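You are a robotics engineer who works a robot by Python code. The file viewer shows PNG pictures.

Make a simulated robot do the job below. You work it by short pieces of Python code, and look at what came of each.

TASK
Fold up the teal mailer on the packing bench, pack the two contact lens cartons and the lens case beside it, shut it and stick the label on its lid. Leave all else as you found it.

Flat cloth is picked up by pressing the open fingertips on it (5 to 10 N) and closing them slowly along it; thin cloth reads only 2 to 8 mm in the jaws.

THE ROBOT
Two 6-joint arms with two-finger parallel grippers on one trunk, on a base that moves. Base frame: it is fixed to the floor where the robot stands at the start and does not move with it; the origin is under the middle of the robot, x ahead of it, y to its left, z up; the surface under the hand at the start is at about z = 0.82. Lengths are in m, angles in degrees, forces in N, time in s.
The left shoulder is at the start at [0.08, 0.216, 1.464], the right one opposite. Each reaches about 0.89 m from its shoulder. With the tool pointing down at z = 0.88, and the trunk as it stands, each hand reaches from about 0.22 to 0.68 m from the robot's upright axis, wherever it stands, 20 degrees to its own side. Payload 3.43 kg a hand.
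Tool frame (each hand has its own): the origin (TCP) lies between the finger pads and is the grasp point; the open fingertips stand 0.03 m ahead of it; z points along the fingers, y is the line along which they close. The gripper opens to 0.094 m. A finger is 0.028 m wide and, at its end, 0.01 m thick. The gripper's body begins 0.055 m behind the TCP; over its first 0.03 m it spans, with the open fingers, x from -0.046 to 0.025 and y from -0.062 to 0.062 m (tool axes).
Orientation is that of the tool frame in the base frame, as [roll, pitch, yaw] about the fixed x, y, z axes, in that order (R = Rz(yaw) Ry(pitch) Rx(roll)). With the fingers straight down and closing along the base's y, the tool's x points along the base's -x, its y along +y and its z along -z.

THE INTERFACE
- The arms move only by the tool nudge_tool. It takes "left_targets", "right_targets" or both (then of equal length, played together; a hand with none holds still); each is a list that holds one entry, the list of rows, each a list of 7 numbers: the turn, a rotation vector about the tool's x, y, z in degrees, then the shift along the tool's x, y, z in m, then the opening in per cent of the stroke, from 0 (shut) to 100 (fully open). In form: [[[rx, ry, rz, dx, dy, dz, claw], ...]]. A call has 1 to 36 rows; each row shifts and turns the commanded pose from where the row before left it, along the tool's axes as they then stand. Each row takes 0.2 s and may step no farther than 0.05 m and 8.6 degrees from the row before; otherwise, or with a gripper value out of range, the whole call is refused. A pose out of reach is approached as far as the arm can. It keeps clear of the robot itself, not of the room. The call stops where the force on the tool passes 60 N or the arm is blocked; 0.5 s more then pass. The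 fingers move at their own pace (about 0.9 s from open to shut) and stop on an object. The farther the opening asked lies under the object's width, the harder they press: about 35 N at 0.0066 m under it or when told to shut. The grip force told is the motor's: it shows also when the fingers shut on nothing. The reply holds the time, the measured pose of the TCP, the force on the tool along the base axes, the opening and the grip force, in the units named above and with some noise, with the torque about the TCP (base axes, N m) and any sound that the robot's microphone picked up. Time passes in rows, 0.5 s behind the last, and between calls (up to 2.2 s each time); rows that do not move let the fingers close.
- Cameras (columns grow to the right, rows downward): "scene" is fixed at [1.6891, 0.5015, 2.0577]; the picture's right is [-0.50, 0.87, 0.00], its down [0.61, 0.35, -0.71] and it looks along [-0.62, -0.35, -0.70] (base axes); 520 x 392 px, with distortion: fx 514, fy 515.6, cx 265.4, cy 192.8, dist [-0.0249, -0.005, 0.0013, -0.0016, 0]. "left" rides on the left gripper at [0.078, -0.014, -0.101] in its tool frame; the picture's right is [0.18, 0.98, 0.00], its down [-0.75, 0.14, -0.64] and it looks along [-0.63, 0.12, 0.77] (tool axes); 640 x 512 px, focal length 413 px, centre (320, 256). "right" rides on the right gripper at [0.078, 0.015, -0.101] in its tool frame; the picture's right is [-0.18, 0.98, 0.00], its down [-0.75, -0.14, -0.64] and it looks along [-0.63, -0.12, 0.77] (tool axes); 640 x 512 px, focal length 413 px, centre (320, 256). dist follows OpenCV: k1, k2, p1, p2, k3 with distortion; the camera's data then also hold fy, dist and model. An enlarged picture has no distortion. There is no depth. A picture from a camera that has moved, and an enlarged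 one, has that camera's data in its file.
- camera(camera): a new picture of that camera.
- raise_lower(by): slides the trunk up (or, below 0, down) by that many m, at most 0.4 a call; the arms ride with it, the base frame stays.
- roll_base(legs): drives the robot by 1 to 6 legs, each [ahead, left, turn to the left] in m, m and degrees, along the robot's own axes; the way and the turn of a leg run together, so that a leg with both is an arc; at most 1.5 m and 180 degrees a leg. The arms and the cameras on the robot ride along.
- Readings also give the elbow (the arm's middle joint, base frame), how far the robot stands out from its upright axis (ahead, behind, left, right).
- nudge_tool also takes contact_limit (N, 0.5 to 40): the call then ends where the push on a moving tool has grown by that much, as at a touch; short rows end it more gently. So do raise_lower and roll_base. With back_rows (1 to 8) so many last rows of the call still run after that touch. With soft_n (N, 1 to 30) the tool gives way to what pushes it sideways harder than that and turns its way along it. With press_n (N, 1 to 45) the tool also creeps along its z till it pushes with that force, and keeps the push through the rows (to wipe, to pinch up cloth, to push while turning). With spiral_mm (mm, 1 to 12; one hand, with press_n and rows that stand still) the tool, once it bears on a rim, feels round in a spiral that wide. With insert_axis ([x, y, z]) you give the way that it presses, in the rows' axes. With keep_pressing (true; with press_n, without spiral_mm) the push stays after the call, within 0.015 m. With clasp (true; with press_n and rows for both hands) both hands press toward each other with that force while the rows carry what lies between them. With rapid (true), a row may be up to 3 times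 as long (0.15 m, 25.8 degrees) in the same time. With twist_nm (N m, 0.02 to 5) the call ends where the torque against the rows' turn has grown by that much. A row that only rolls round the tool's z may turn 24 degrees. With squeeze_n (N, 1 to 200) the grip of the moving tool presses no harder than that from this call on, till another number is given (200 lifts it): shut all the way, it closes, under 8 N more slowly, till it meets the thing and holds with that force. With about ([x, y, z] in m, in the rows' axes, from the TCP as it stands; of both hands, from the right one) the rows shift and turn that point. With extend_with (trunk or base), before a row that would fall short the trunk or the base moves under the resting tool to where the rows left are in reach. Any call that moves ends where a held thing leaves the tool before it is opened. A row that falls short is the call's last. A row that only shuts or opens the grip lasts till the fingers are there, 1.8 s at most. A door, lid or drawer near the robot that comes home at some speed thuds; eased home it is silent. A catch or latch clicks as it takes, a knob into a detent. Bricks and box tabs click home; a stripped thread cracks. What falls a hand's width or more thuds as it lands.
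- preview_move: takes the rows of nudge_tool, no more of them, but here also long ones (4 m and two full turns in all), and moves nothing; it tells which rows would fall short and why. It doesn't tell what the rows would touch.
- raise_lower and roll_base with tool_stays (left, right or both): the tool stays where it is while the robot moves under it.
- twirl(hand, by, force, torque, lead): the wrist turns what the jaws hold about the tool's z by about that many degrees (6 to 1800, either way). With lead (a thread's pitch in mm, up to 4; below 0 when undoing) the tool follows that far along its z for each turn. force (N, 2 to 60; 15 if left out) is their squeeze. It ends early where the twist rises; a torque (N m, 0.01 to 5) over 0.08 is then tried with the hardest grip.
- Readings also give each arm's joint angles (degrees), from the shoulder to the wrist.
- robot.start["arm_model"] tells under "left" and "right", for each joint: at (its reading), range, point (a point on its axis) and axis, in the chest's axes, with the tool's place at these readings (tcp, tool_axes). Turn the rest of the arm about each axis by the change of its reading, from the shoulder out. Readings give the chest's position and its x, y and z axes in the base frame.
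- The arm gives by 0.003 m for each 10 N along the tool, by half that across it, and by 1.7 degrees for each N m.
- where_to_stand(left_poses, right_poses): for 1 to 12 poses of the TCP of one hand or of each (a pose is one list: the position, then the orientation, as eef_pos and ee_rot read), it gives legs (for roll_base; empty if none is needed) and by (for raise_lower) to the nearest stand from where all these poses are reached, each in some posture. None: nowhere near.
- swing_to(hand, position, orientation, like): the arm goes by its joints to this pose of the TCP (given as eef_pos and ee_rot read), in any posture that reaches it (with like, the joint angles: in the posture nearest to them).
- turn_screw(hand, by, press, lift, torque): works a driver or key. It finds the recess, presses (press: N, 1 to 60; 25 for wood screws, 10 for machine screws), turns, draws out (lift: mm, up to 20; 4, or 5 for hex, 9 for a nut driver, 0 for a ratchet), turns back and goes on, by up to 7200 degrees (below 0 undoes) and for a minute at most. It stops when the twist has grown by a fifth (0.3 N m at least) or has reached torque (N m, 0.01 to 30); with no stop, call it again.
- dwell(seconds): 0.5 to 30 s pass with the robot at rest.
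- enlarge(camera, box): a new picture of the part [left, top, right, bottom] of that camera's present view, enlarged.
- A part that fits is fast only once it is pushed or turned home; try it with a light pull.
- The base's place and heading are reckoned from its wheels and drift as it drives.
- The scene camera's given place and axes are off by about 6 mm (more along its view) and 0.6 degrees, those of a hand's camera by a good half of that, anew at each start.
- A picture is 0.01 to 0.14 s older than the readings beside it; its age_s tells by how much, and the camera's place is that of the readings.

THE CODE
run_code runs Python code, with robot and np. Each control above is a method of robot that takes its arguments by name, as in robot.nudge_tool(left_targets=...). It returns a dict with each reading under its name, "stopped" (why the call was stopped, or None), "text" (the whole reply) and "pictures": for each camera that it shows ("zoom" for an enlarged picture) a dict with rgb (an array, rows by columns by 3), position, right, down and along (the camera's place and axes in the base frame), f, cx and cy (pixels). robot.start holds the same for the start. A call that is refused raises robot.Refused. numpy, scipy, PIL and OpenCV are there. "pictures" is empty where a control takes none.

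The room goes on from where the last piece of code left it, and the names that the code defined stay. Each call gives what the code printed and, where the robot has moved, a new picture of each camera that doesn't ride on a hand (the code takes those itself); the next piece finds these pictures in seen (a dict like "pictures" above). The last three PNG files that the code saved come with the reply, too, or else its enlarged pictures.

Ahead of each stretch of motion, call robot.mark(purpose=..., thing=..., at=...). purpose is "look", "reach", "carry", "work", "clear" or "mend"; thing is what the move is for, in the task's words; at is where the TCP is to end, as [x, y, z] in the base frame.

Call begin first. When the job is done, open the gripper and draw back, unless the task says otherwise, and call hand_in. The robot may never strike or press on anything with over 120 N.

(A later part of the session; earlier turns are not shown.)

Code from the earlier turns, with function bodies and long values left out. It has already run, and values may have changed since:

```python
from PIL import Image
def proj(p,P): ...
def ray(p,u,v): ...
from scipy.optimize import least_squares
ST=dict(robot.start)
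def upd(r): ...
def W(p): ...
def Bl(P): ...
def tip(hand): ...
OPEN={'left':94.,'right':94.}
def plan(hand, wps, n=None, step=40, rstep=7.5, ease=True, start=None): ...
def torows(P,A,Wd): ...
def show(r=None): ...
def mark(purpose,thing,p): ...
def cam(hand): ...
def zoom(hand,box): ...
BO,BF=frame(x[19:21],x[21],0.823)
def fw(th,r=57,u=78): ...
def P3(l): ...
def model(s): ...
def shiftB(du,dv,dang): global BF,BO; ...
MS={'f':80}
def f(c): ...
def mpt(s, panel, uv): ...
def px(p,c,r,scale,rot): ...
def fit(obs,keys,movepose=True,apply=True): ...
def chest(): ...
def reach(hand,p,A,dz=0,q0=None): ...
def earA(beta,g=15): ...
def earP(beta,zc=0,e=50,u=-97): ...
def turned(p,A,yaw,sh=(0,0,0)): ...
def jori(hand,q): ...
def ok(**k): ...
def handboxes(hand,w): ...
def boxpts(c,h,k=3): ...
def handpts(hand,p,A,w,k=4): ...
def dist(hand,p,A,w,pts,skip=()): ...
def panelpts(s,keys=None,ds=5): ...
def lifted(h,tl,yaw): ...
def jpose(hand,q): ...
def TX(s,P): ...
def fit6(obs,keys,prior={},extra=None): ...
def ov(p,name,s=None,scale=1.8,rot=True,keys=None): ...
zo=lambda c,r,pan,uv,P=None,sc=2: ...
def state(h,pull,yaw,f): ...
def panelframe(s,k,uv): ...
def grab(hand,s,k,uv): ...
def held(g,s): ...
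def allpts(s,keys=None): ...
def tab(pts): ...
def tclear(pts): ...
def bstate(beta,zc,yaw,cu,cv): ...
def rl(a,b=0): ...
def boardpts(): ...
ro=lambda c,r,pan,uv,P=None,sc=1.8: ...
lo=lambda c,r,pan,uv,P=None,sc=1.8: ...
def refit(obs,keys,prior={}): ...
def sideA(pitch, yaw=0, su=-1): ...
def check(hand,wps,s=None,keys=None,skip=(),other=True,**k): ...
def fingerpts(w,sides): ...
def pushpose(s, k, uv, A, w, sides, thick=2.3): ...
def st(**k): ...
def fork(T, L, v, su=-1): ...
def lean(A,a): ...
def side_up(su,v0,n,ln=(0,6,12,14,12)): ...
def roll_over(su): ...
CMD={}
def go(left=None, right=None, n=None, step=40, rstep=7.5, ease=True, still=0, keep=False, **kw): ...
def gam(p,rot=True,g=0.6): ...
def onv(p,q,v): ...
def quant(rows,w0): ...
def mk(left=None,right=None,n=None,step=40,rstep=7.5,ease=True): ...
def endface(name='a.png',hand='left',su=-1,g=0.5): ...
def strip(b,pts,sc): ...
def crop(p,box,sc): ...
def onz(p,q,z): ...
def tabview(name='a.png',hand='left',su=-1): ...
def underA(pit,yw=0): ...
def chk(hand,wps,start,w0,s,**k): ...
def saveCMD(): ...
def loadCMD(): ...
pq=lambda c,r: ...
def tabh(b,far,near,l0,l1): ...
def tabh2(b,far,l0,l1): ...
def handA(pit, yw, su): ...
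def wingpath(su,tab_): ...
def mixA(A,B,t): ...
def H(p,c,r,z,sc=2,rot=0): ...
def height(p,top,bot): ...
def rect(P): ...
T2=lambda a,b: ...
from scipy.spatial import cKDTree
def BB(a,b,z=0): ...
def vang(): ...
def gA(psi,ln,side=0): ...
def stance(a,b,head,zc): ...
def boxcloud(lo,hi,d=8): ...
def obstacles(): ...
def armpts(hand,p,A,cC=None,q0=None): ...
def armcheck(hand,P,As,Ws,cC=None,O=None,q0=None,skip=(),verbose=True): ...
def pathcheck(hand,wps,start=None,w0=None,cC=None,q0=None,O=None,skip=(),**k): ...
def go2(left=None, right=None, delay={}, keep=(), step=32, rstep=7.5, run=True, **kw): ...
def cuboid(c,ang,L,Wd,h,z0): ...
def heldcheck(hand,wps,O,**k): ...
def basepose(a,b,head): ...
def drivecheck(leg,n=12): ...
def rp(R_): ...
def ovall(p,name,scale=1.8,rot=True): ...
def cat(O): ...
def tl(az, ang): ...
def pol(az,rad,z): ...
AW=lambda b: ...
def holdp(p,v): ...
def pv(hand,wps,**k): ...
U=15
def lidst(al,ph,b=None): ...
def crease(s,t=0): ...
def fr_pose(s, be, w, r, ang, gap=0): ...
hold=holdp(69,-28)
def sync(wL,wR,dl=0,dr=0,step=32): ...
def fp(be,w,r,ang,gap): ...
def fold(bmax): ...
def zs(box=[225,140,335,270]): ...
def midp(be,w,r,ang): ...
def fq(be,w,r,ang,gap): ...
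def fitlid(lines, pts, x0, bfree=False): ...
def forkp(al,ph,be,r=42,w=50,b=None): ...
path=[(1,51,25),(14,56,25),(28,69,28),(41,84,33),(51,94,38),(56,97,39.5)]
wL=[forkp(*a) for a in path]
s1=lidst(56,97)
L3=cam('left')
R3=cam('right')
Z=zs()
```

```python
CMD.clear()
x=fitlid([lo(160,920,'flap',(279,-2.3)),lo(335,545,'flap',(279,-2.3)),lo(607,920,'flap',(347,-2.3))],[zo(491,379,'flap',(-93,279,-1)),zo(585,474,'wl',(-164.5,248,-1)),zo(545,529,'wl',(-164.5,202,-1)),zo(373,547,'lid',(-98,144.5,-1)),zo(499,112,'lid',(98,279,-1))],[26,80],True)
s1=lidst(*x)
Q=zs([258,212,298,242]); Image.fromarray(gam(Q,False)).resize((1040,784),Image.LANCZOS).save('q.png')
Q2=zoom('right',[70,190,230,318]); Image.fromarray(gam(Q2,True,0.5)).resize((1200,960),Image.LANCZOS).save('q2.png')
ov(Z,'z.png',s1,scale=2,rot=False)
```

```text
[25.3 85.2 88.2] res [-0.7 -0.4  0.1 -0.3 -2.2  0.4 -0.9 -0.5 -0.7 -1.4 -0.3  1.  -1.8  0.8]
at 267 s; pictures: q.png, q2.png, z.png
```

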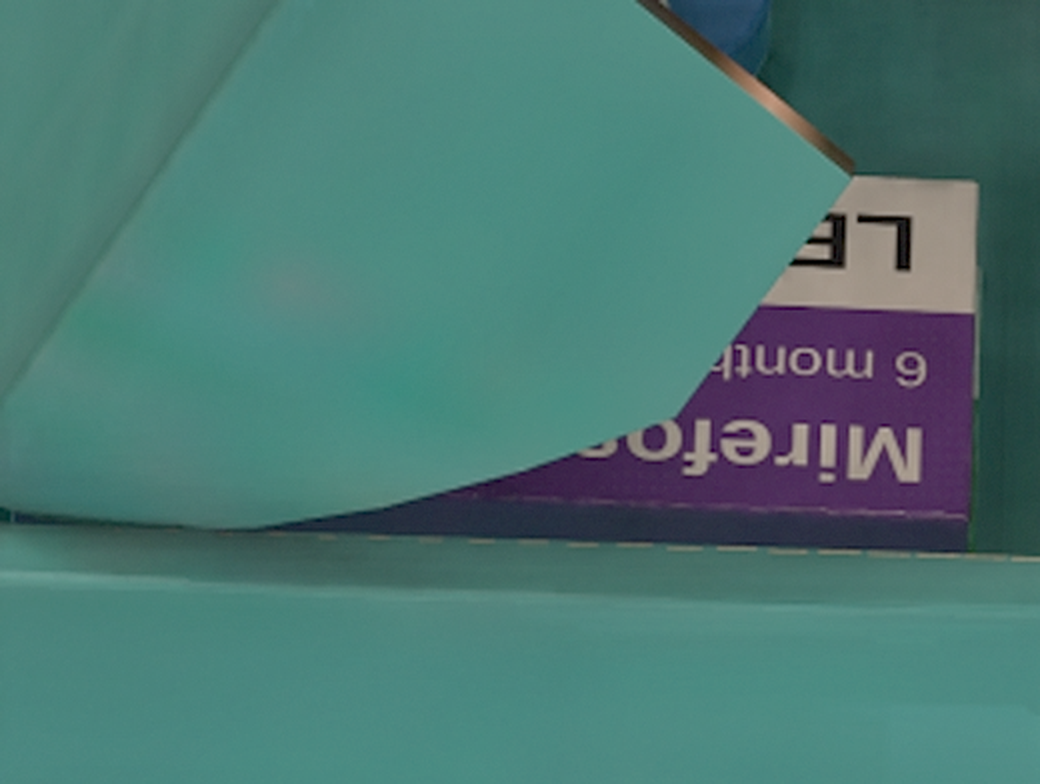

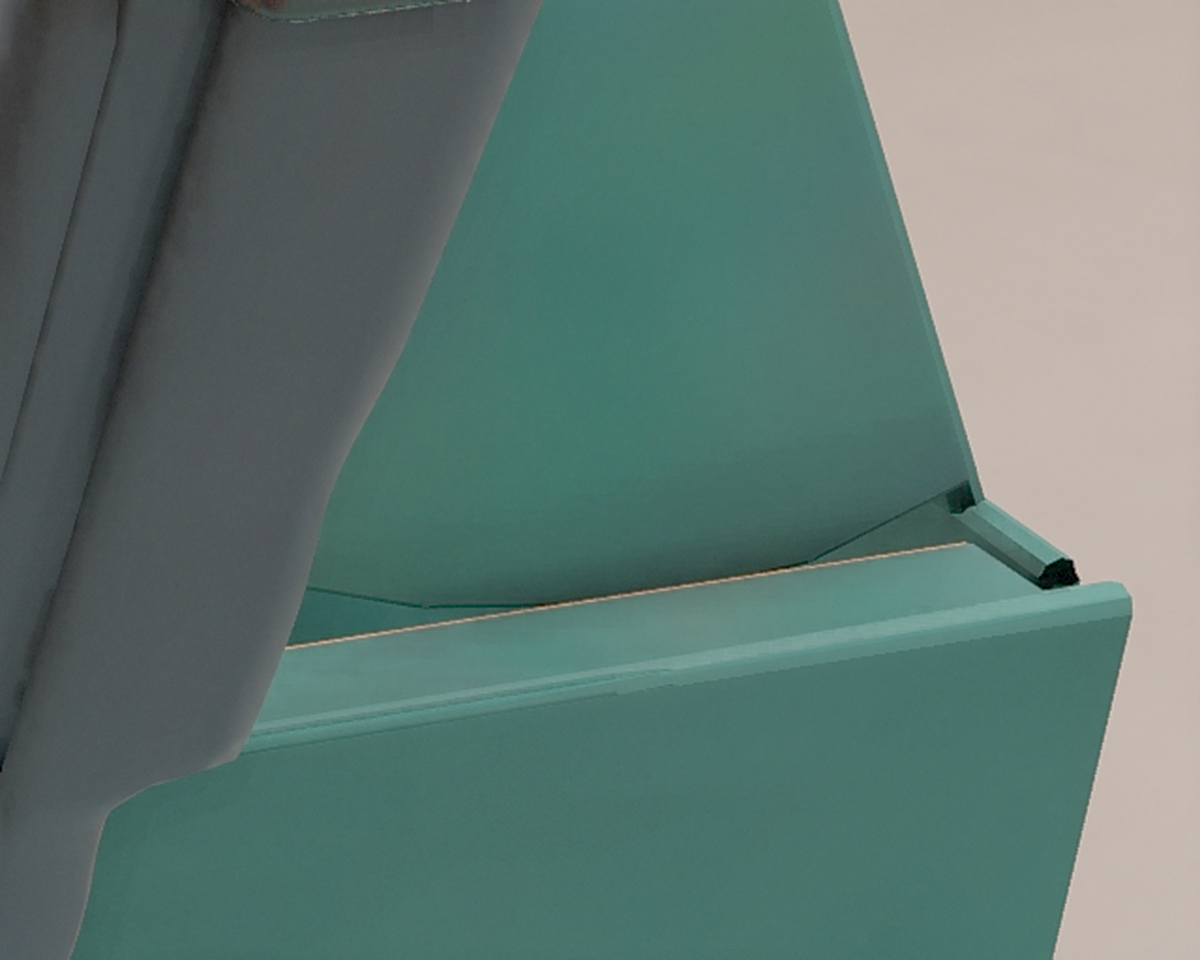

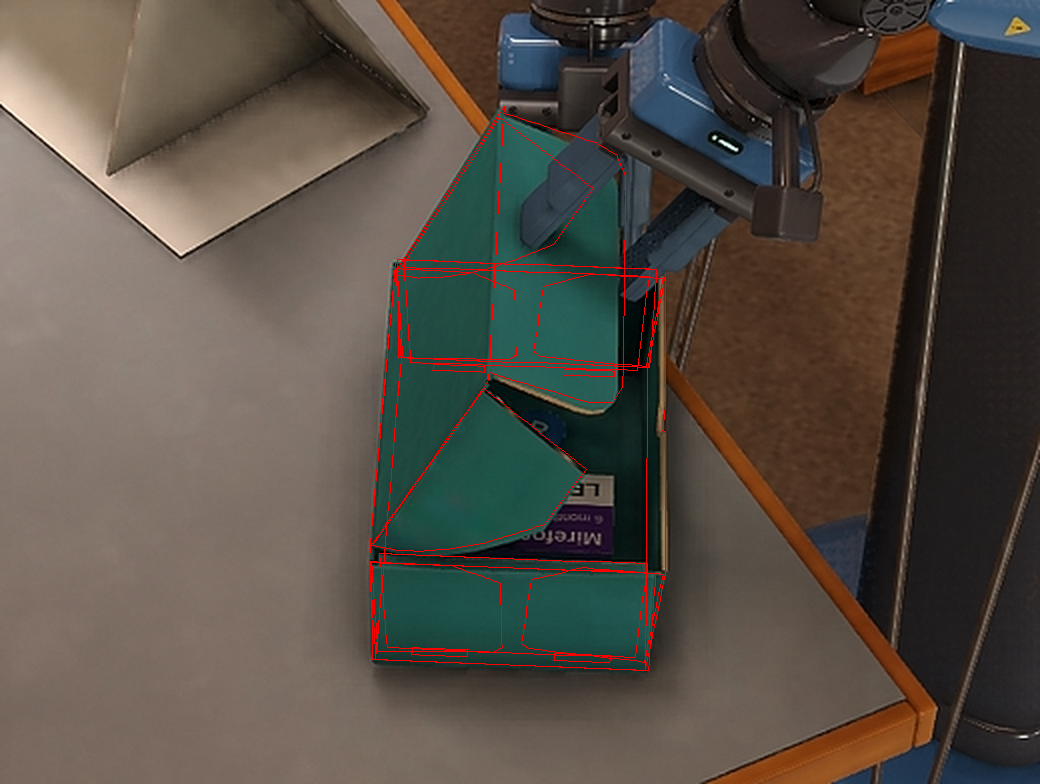

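```python
pr_,Ar_=tip('right'); print(pr_, hold)
wL=[((U,-36,194),AW(28),58),((U,-32,230),AW(18),58),((U,-6,250),AW(12),58)]
for al,ph,b in[(25,57,88),(25,65,88),(15,57,86),(7,57,85)]:
    s=lidst(al,ph,b); rows,P,A=plan('left',wL,step=22); ws=[50]+[r_[6]*.94 for r_ in rows]
    pts=allpts(s,['flap','lid','wl','wr'])-[0,0,2]
    print(al,ph,[dist('left',p,a,w,pts)[0] for p,a,w in zip(P,A,ws)])
pathcheck('left',wL+[((U,20,200),AW(10),58),((U,-10,170),AW(12),58),((U,-35,120),AW(18),58)],step=22,O={'w':allpts(MS,['sl','sr','f'])})
print(pv('left',wL+[((U,30,205),AW(10),58),((U,-10,170),AW(12),58),((U,-35,120),AW(18),58)],step=22))
```

```text
[113.06356919 -28.33956674  72.28365624] [115.57012597 -28.          73.66989695]
25 57 [-5, -1, 12, 9, 21, 31, 38]
25 65 [-3, 1, 13, 14, 30, 41, 47]
15 57 [-8, -6, -5, 9, 24, 24, 22]
7 57 [13, 11, 3, -2, 6, 20, 28]
13 rows left err 1@5 q [ -50  -18  112    1 -115 -100] [-46   6 129   5 -72 -96] end [-48 -11 113   2 -84 -98] {'hand-w': (34, 13, 'finger')}
left hand would fall short: row 5 (row 5: joint 5 at its end (1 is at the shoulder); short by 0.003 m and 1.0 degrees; another posture of the arm reaches the last pose; with extend_with the robot looks for a place from which the rows are in reach)
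at 267 s; pictures: scene
```

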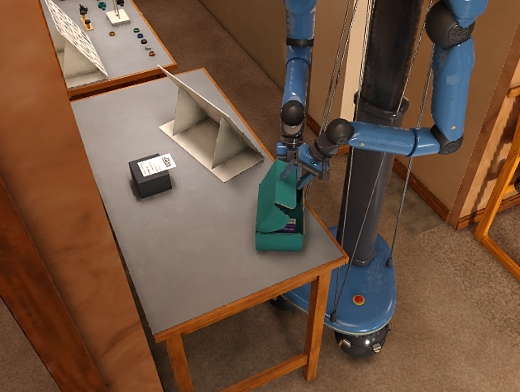

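```python
wL=[((U,-34,194),AW(28),58),((U,-28,229),AW(20),58),((U,-2,247),AW(17),58)]
wR=[(pr_+[0.8,0.6,-10.5],Ar_)]
mark('mend','lid of the teal mailer',wL[-1][0])
r=go2(left=wL,right=wR,step=24,keep=('right',))
s1=lidst(14,57); L3=cam('left'); ov(L3,'l.png',s1); Z=zs(); ov(Z,'z.png',s1,scale=2,rot=False)
```

```text
5 rows: every row is in reach
time: 268.3 | left joints allow a turn about the tool's z of: [70.0, -260.0] | right joints allow a turn about the tool's z of: [170.0, -170.0] | stopped: None
  left tip [ 15.4   1.1 245.2] z [ 0.001  0.272 -0.962] y [-0.003  0.962  0.272] w 58.1 grip 0.1 F [-0.4  0.6 -0.5] T [-0.01 -0.    0.01]
  right tip [111.7 -27.9  71.5] z [-0.407 -0.001 -0.914] y [ 0.002 -1.    -0.   ] w 41.5 grip 0.0 F [ 2.1  3.9 27.2] T [-0.11  0.47  0.02]
at 268 s; pictures: scene, l.png, z.png
```

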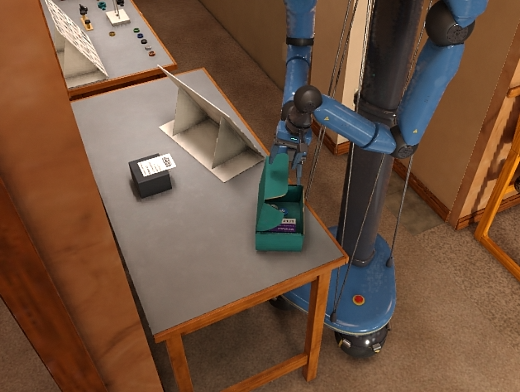

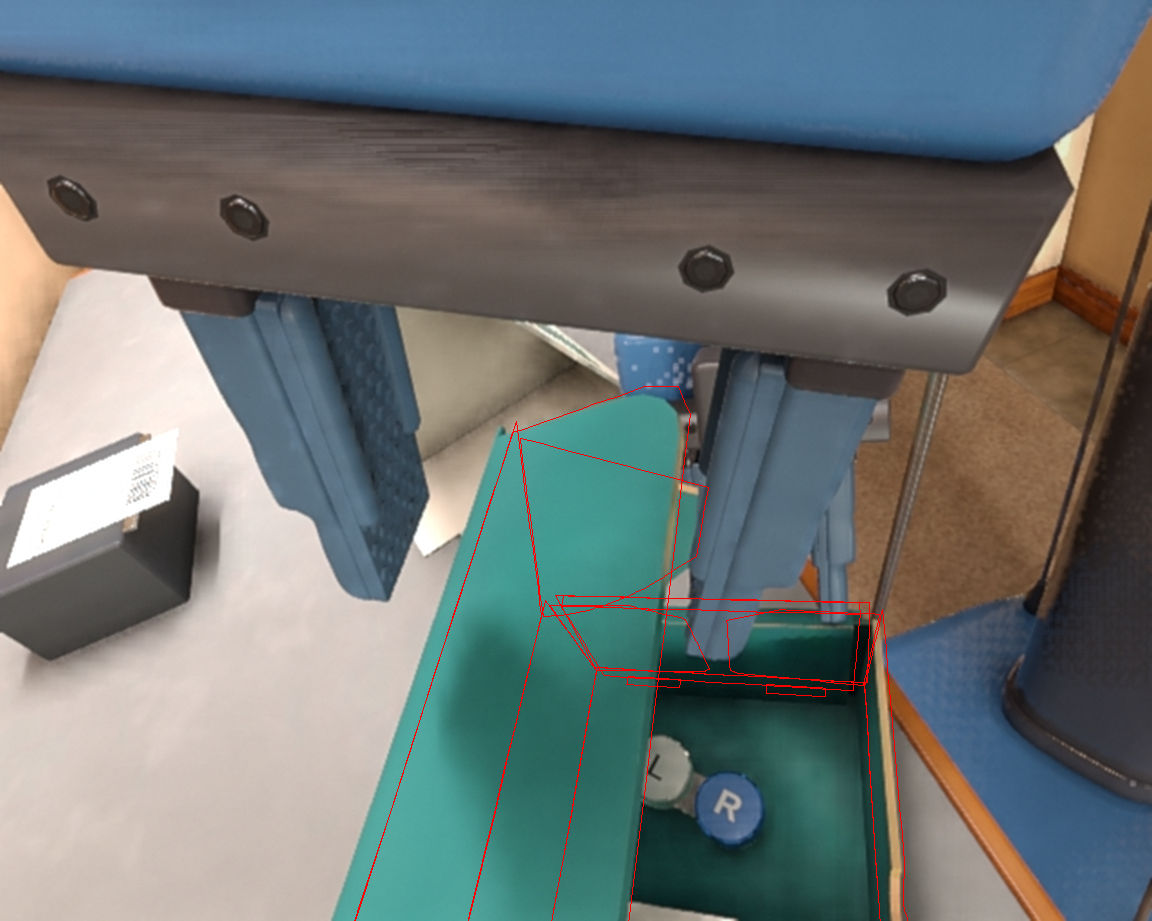

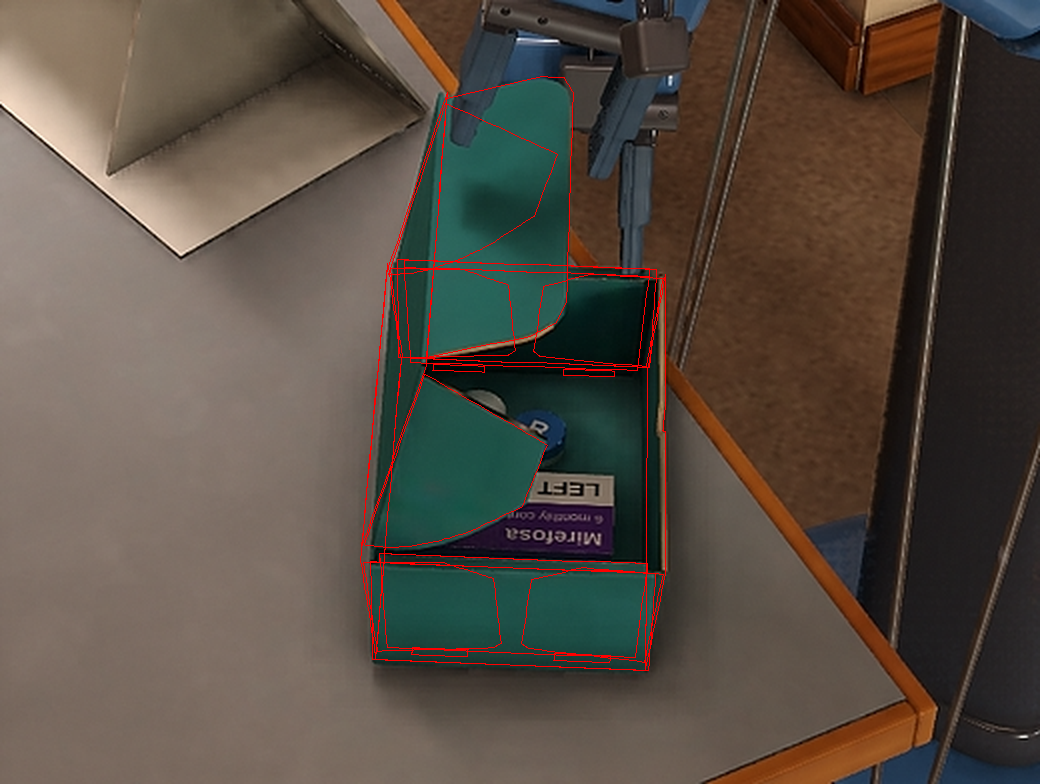

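```python
x=fitlid([lo(333,920,'flap',(279,-2.3)),lo(465,545,'flap',(279,-2.3)),lo(630,920,'flap',(347,0))],[zo(424,359,'flap',(-93,279,-1)),zo(547,442,'wl',(-164.5,248,-1)),zo(526,503,'wl',(-164.5,202,-1)),zo(370,546,'lid',(-98,144.5,-1)),zo(439,94,'lid',(98,279,-1))],[14,57],True)
def fork2(al,ph,be,w=58,b=87,dz=-2):
    # both inner tip corners on the outer faces of lid and flap
    s=lidst(al,ph,b); A=AW(be); o1,E1=panelframe(s,'lid',(U,279)); o2,E2=panelframe(s,'flap',(U,279))
    M=np.array([E1[1:,2],E2[1:,2]]); rhs=np.array([(o1-A[:,1]*w/2)@E1[:,2]-2.3,(o2+A[:,1]*w/2)@E2[:,2]-2.3])
    p=np.r_[U,np.linalg.solve(M,rhs)]
    return (p+[0,0,dz],A,w),(-(p+A[:,1]*w/2-o1)@E1[:,1],(p-A[:,1]*w/2-o2)@E2[:,1]),s
for al,ph,be in[(20,90,12),(27,90,12),(35,91,13),(45,93,15),(54,97,17),(60,98,19),(66,96,20),(70,93,21),(74,90,22)]:
    (p,A,w),sr,s=fork2(al,ph,be); F2=fingerpts(w,(-1,))@A.T+p
    print(al,ph,be,np.round(p,1),'s,r',np.round(sr),'front wall',cKDTree(allpts(s,['f'])).query(F2)[0].min().round(),'holder',dist('right',*tip('right'),42,handpts('left',p,A,w,6)),'tip',np.round(mpt(s,'flap',(0,347,-2.3))[1:]))
```

```text
[11.6 62.8 87.8] res [-0.6  0.7 -0.  -0.4 -1.5  0.2 -0.3  0.   0.2 -0.9  0.1  0.9 -1.4  0.7]
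20 90 12 [ 15.    2.7 189.1] s,r [ 6. 55.] front wall 117.0 holder (77, 'box') tip [-38. 181.]
27 90 12 [ 15.   -8.7 176.9] s,r [13. 54.] front wall 101.0 holder (77, 'box') tip [-50. 166.]
35 91 13 [ 15.  -18.9 161.7] s,r [20. 51.] front wall 83.0 holder (71, 'box') tip [-61. 147.]
45 93 15 [ 15.  -27.9 142. ] s,r [29. 48.] front wall 61.0 holder (64, 'box') tip [-69. 122.]
54 97 17 [ 15.  -31.5 123.5] s,r [38. 44.] front wall 41.0 holder (57, 'box') tip [-71.  96.]
60 98 19 [ 15.  -33.8 112.4] s,r [42. 42.] front wall 29.0 holder (53, 'box') tip [-71.  80.]
66 96 20 [ 15.  -36.6 102.6] s,r [43. 38.] front wall 18.0 holder (49, 'box') tip [-73.  66.]
70 93 21 [ 15.  -39.   96.3] s,r [43. 36.] front wall 11.0 holder (47, 'box') tip [-76.  57.]
74 90 22 [ 15.  -40.9  89.9] s,r [43. 33.] front wall 4.0 holder (47, 'box') tip [-77.  48.]
at 268 s; pictures: none, as the robot has not moved
```

```python
MS['b']=88
F2=lambda al,ph,be:fork2(al,ph,be,b=88)[0]
wL=[((U,17,239),AW(15.5),58),((U,23,222),AW(13),58),((U,21,203),AW(12),58),F2(18,91,12),F2(27,90,12),F2(35,92,13),F2(45,95,15),F2(55,100,17)]
print([np.round(w[0],1) for w in wL])
mark('work','lid of the teal mailer',wL[-1][0])
r=go2(left=wL,step=14,keep=('left',),contact_limit=10)
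s1=lidst(55,100); L3=cam('left'); ov(L3,'l.png',s1); R3=cam('right'); ov(R3,'r.png',s1); Z=zs(); ov(Z,'z.png',s1,scale=2,rot=False)
```

```text
[array([ 15,  17, 239]), array([ 15,  23, 222]), array([ 15,  21, 203]), array([ 15. ,   5.4, 191.6]), array([ 15., -10., 177.]), array([ 15. , -19.7, 161. ]), array([ 15. , -28. , 140.8]), array([ 15. , -31.3, 120.5])]
13 rows: every row is in reach
time: 271.8 | left joints allow a turn about the tool's z of: [70.0, -260.0] | stopped in row 6 (left hand): the force on the tool changed by as much as was asked; the commanded pose now lies on the row's line, as far along as the tool got | stopped: stopped in row 6 (left hand): the force on the tool changed by as much as was asked; the commanded pose now lies on the row's line, as far along as the tool got
  left tip [ 15.   13.9 200.1] z [-0.001  0.218 -0.976] y [0.003 0.976 0.218] w 58.1 grip 0.5 F [ 0.  -0.6  1.4] T [-0.02  0.01 -0.01]
  right tip [111.3 -27.4  71.3] z [-0.408 -0.    -0.913] y [ 0.001 -1.    -0.   ] w 42.0 grip 0.3 F [0.6 0.3 2.9] T [-0.01  0.03 -0.02]
at 272 s; pictures: scene, l.png, r.png, z.png
```

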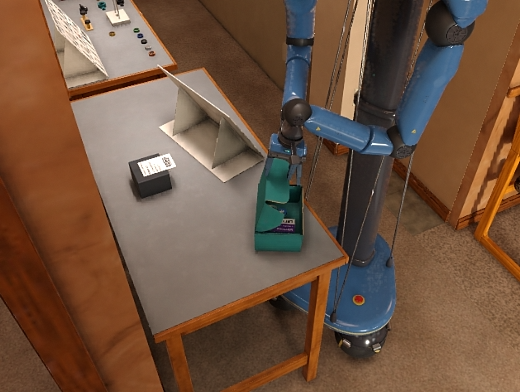

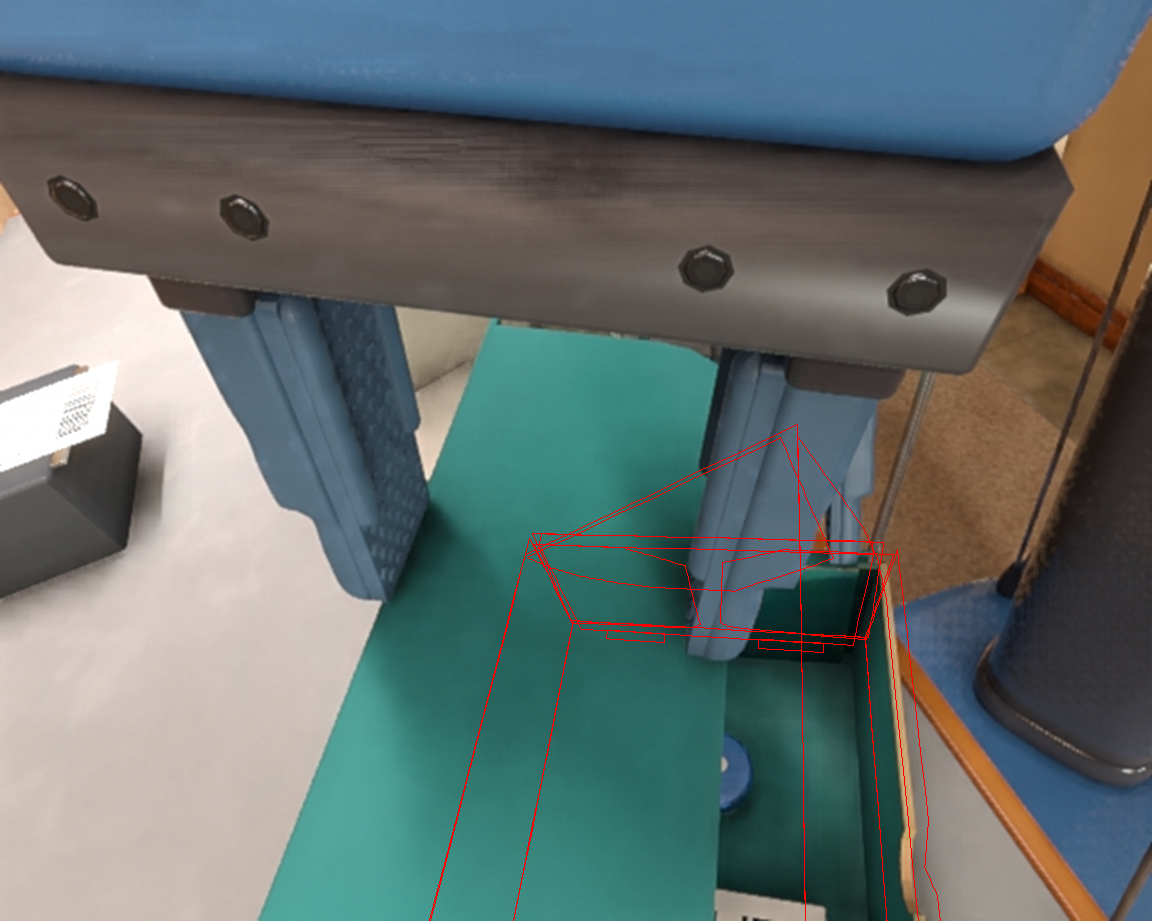

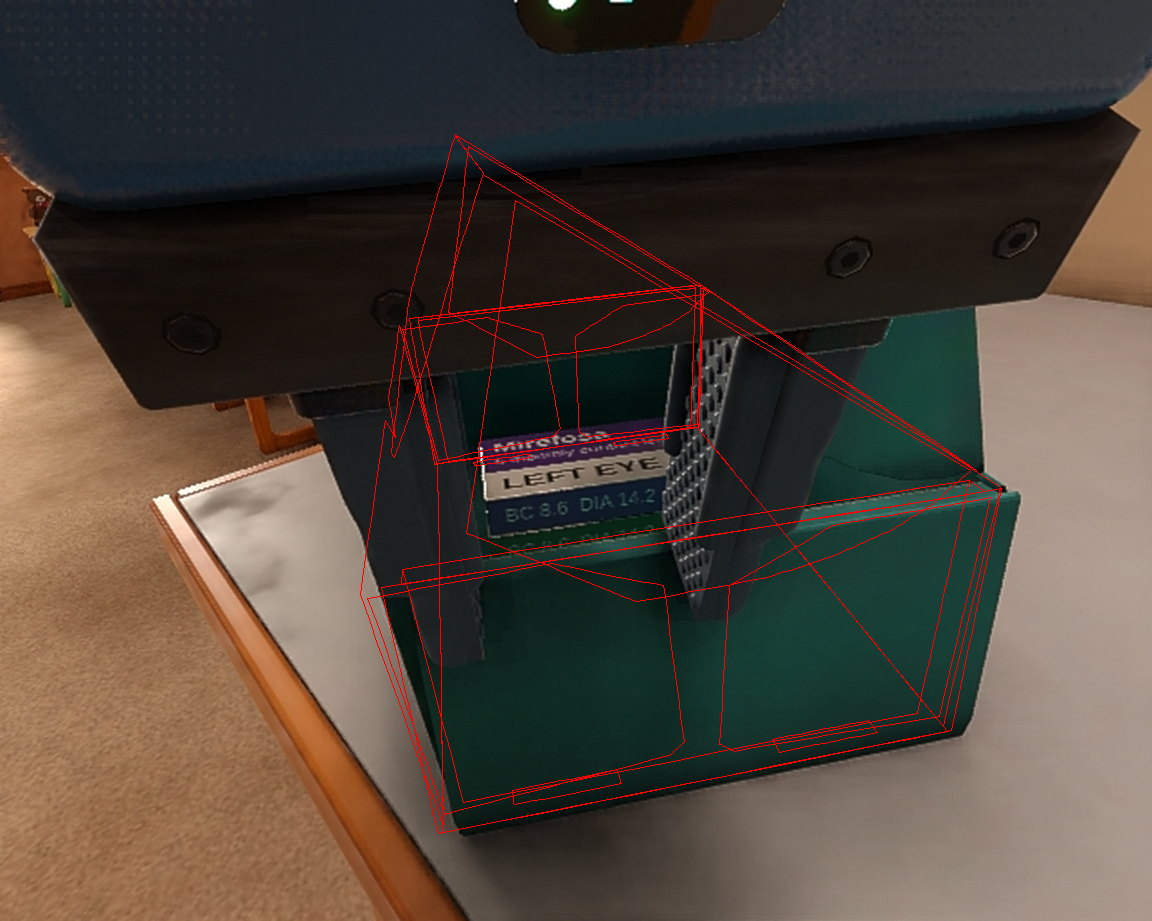

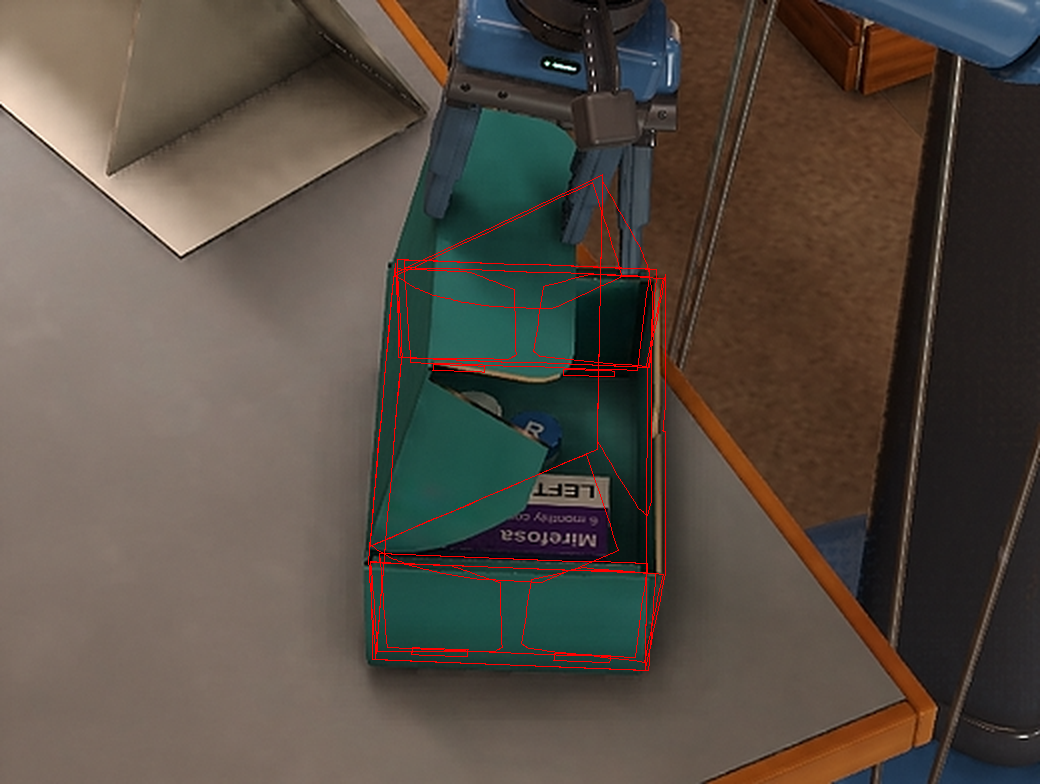

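```python
CMD.clear(); print(ST['left_joint angles'])
obs=[ro(461,835,'base',(110.7,-70.4,-2.3)),ro(962,737,'base',(110.7,70.4,-2.3)),ro(1018,494,'sr',(184.3,70.4,-2.3)),zo(368,664,'base',(-110.7,70.4,-2.3)),zo(644,671,'base',(-110.7,-70.4,-2.3)),zo(658,436,'f',(-10,-143,-1)),zo(656,406,'f',(10,-143,-1)),zo(658,574,'f',(-106.5,-143,-1))]
MSb=dict(MS); BOb,BFb=BO.copy(),BF.copy()
refit(obs,['f'],{'f':(85.5,2)})
x=fitlid([lo(258,920,'flap',(279,-2.3)),lo(440,455,'flap',(279,-2.3)),lo(715,920,'flap',(347,-2.3))],[zo(431,367,'flap',(-93,279,-1)),zo(548,448,'wl',(-164.5,248,-1)),zo(523,510,'wl',(-164.5,202,-1)),zo(372,551,'lid',(-98,144.5,-1)),ro(981,469,'lid',(98,144.5,-2.3))],[14,85],True)
s1=lidst(*x); ov(L3,'l.png',s1); ov(R3,'r.png',s1); ov(Z,'z.png',s1,scale=2,rot=False); show()
p,A=tip('left'); print('rear corner',np.round(p+A[:,1]*29,1),'front',np.round(p-A[:,1]*29,1),'crease',np.round(crease(s1),1))
```

```text
[-49.1, 3.0, 0.0, 114.8, 1.4, -105.3, -96.1]
{'du': -0.8, 'dv': 3.3, 'yaw': 0.3, 'f': 86.6} res [ 1.5 -2.  -0.9  0.  -0.3  1.2 -0.5  1.8 -0.6  3.5 -0.3 -2.1  0.7 -1.1
  0.   0.2  0.5]
moved by [-1.1  3.3  0. ]
[13.  90.2 89.8] res [-0.5  0.2 -0.  -0.4 -2.9  0.9 -0.7  1.3 -0.6 -1.6 -0.8 -0.9  0.7  1.2]
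  left tip [ 16.1  10.5 200.1] z [-0.     0.218 -0.976] y [0.008 0.976 0.218] w 58.1 grip 0.5 F [ 0.  -0.6  1.4] T [-0.02  0.01 -0.01]
  right tip [112.3 -31.3  71.3] z [-0.408  0.002 -0.913] y [-0.004 -1.    -0.   ] w 42.0 grip 0.3 F [0.6 0.3 2.9] T [-0.01  0.03 -0.02]
rear corner [ 16.4  38.8 206.4] front [ 15.9 -17.8 193.8] crease [ 15.   39.  206.6]
at 272 s; pictures: l.png, r.png, z.png
```

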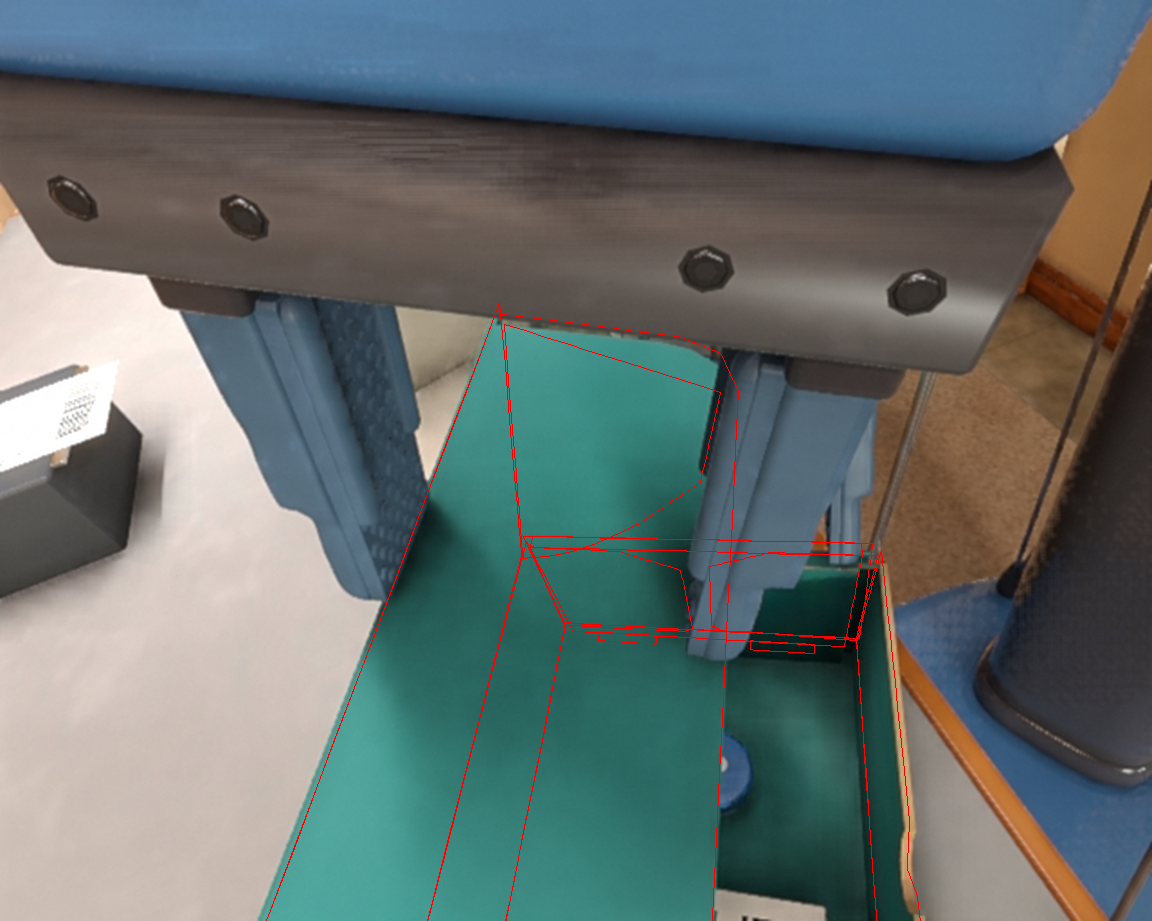

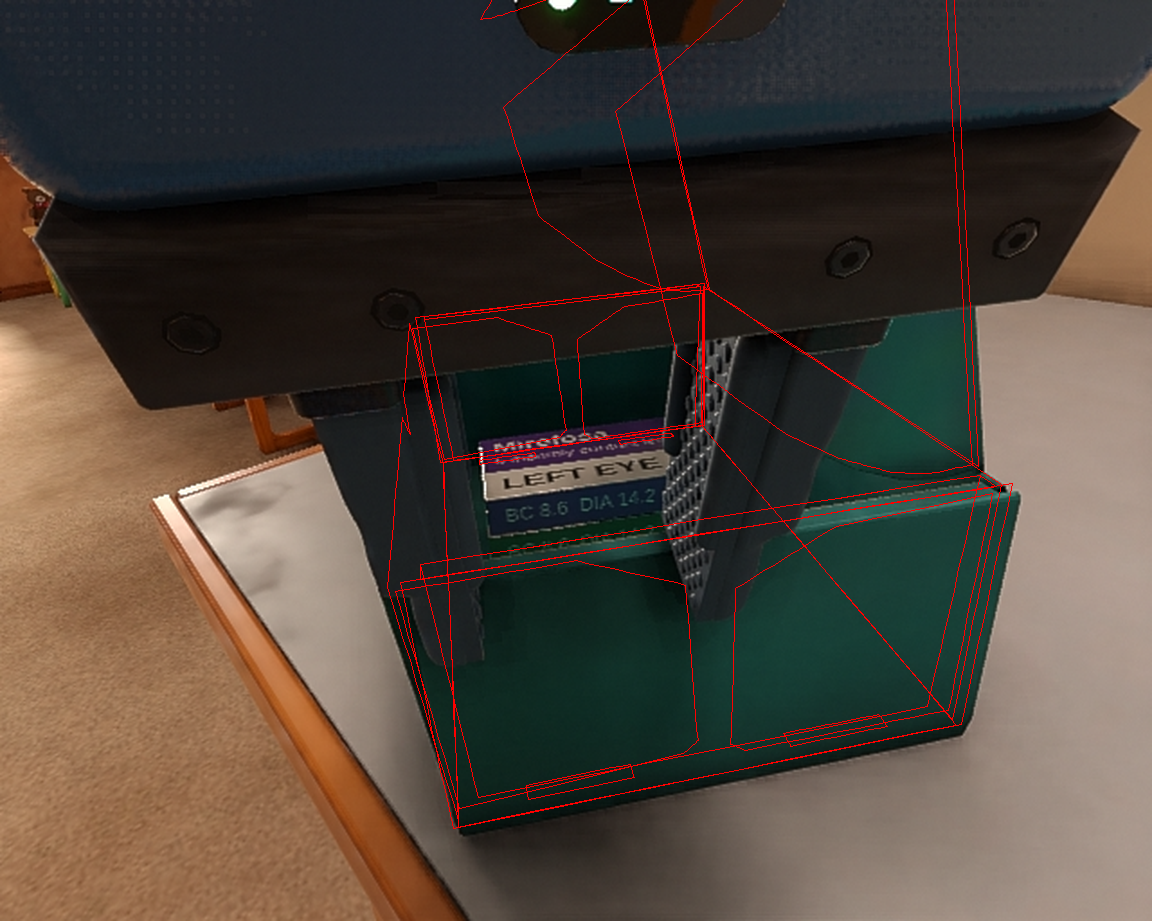

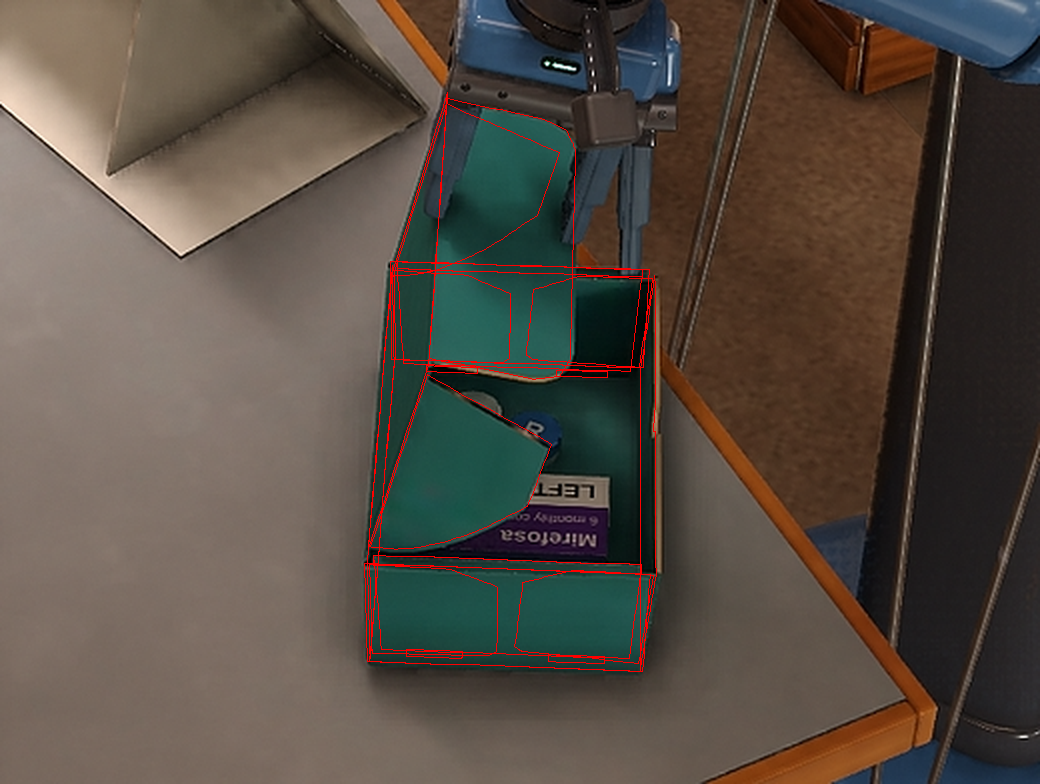

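```python
MS['b']=89.5
p,A=tip('left'); pr_,Ar_=tip('right'); AH=handA(69,0,1)
p1=p+[0,1.5,1.0]; fc=p1-A[:,1]*33.5
A2=AW(7); p2=fc+[0,0,-3]+A2[:,1]*33.5; p2[0]=U
print(np.round(p2+A2[:,1]*33.5,1),np.round(fc,1))
rowsL=torows([p,p1,p1,(p1+p2)/2,p2,p2],[A,A,A,mixA(A,A2,.5),A2,A2],[58,67,67,67,67,67])
PR=[pr_,pr_+[1.5,0,2.5],pr_+[3,0,0],pr_+[3,0,-6],pr_+[2.5,0,-11.5],pr_+[2.5,0,-11.5]]; ARs=[Ar_,mixA(Ar_,AH,.5),AH,AH,AH,AH]
rowsR=torows(PR,ARs,[42]*6)
# let the fingers open before the hand tips
rowsL=rowsL[:2]+[rowsL[1][:]]+rowsL[2:]; rowsR=rowsR+[rowsR[-1][:]]
t=robot.preview_move(left_targets=[rowsL],right_targets=[rowsR])['text']; print(t)
if 'short' not in t:
    mark('mend','lid of the teal mailer',p2)
    r=upd(robot.nudge_tool(left_targets=[rowsL],right_targets=[rowsR])); OPEN['left']=67; CMD['right']=(PR[-1],AH); CMD['left']=(p2,A2); show(r)
    s1=lidst(15,88); L3=cam('left'); ov(L3,'l.png',s1); Z=zs(); ov(Z,'z.png',s1,scale=2,rot=False)
```

```text
[ 15.   45.8 199. ] [ 15.9 -20.7 193.8]
every row is in reach
time: 273.4 | left joints allow a turn about the tool's z of: [70.0, -260.0] | right joints allow a turn about the tool's z of: [170.0, -160.0] | stopped: None
  left tip [ 16.3  10.2 194.4] z [ 0.     0.118 -0.993] y [0.    0.993 0.118] w 67.4 grip 0.1 F [-0.4 -0.7  1.6] T [-0.05 -0.06  0.03]
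  right tip [113.9 -31.7  71.5] z [-0.381  0.001 -0.925] y [ 0.001 -1.    -0.002] w 41.5 grip 0.0 F [ 4.4  0.7 28.9] T [-0.07  0.49  0.08]
at 273 s; pictures: scene, l.png, z.png
```

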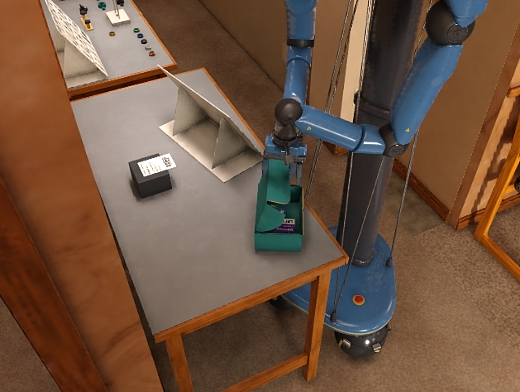

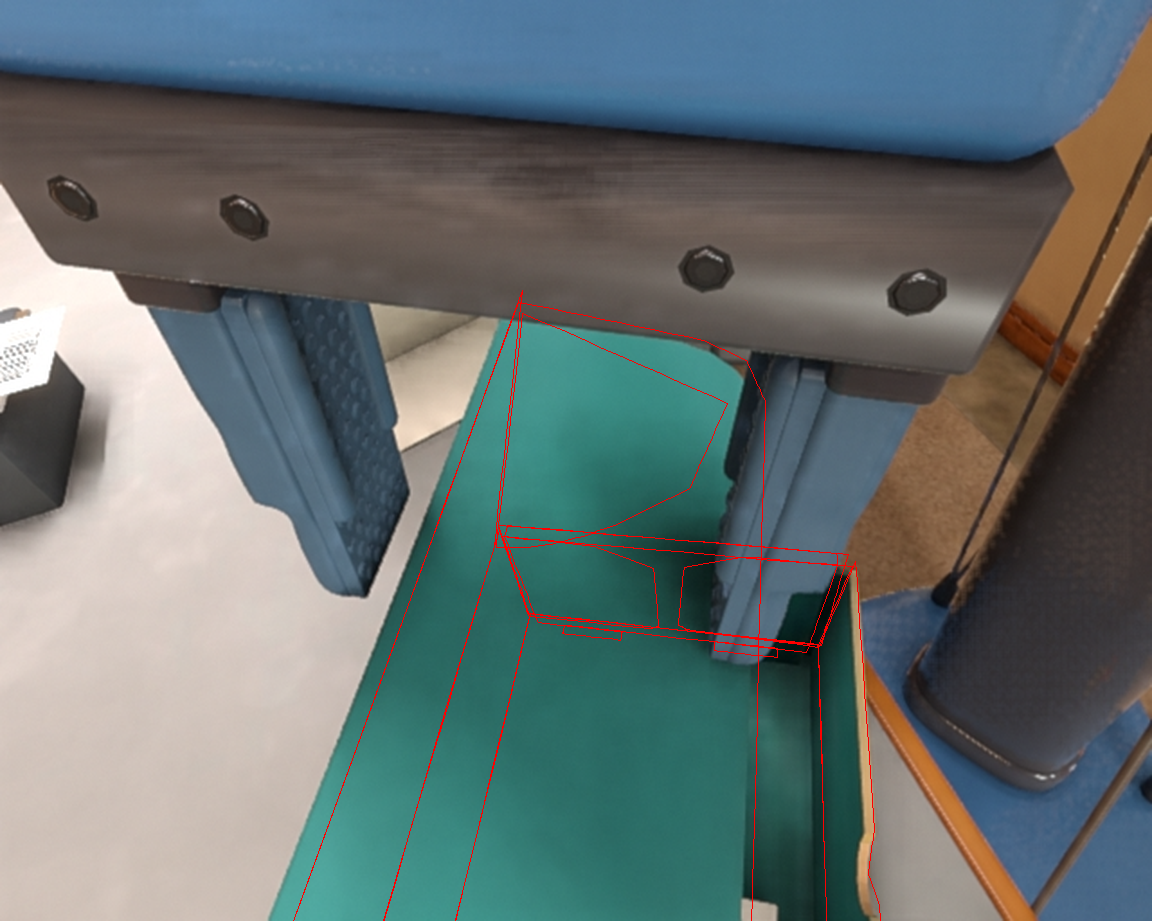

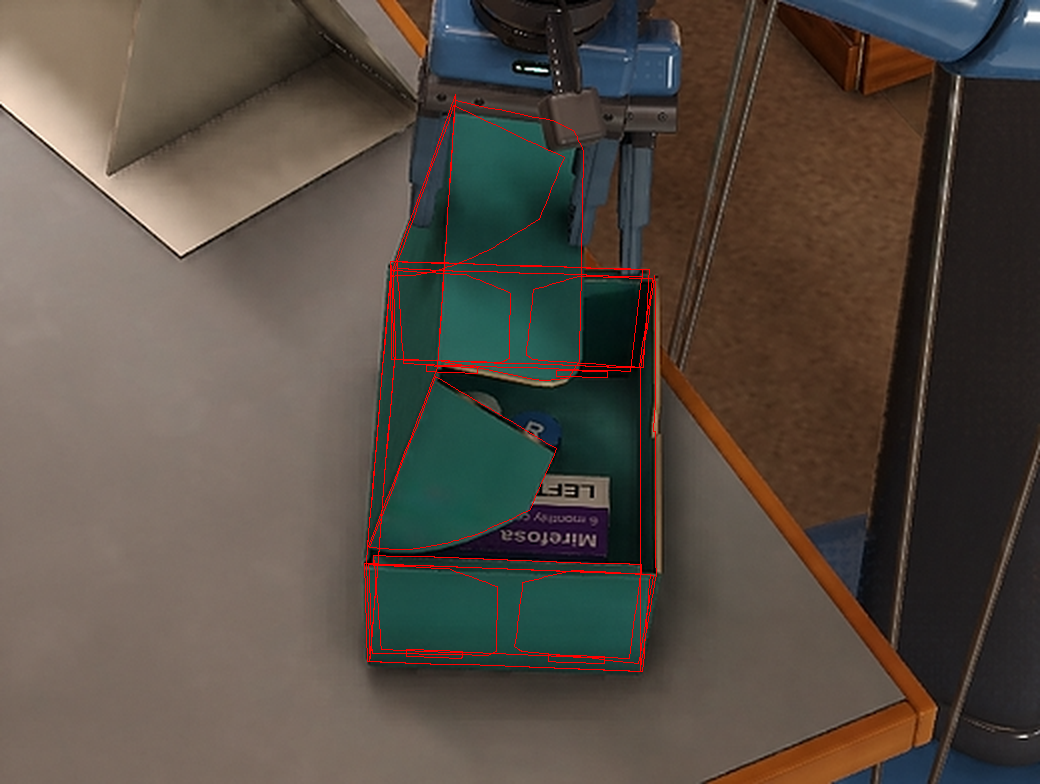

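```python
F2=lambda al,ph,be:fork2(al,ph,be,b=89.5)[0]
seq=[(19,90,8),(27,90,10),(35,92,12),(45,96,15),(55,101,17)]
wL=[F2(*a) for a in seq]
print([(np.round(w[0],1),np.round(fork2(*a,b=89.5)[1])) for w,a in zip(wL,seq)])
mark('work','lid of the teal mailer',wL[-1][0])
r=go2(left=wL,step=12,keep=('left',),contact_limit=12)
s1=lidst(55,101); L3=cam('left'); ov(L3,'l.png',s1); R3=cam('right'); ov(R3,'r.png',s1); Z=zs(); ov(Z,'z.png',s1,scale=2,rot=False)
```

```text
[(array([ 15. ,   2.2, 189.1]), array([ 9., 55.])), (array([ 15. , -11.3, 176.3]), array([15., 53.])), (array([ 15. , -21.3, 160.8]), array([22., 51.])), (array([ 15. , -29.4, 140.3]), array([32., 48.])), (array([ 15. , -32.7, 120.1]), array([42., 44.]))]
9 rows: every row is in reach
time: 277.8 | left joints allow a turn about the tool's z of: [70.0, -270.0] | stopped: None
  left tip [ 15.9 -34.3 118.7] z [-0.001  0.291 -0.957] y [0.003 0.957 0.291] w 58.2 grip 0.2 F [-0.9 -0.7  1.3] T [-0.14 -0.01  0.02]
  right tip [113.8 -31.7  71.4] z [-0.381  0.001 -0.925] y [ 0.001 -1.    -0.002] w 41.3 grip 0.0 F [ 4.2  1.1 28.2] T [-0.08  0.47  0.03]
at 278 s; pictures: scene, l.png, r.png, z.png
```

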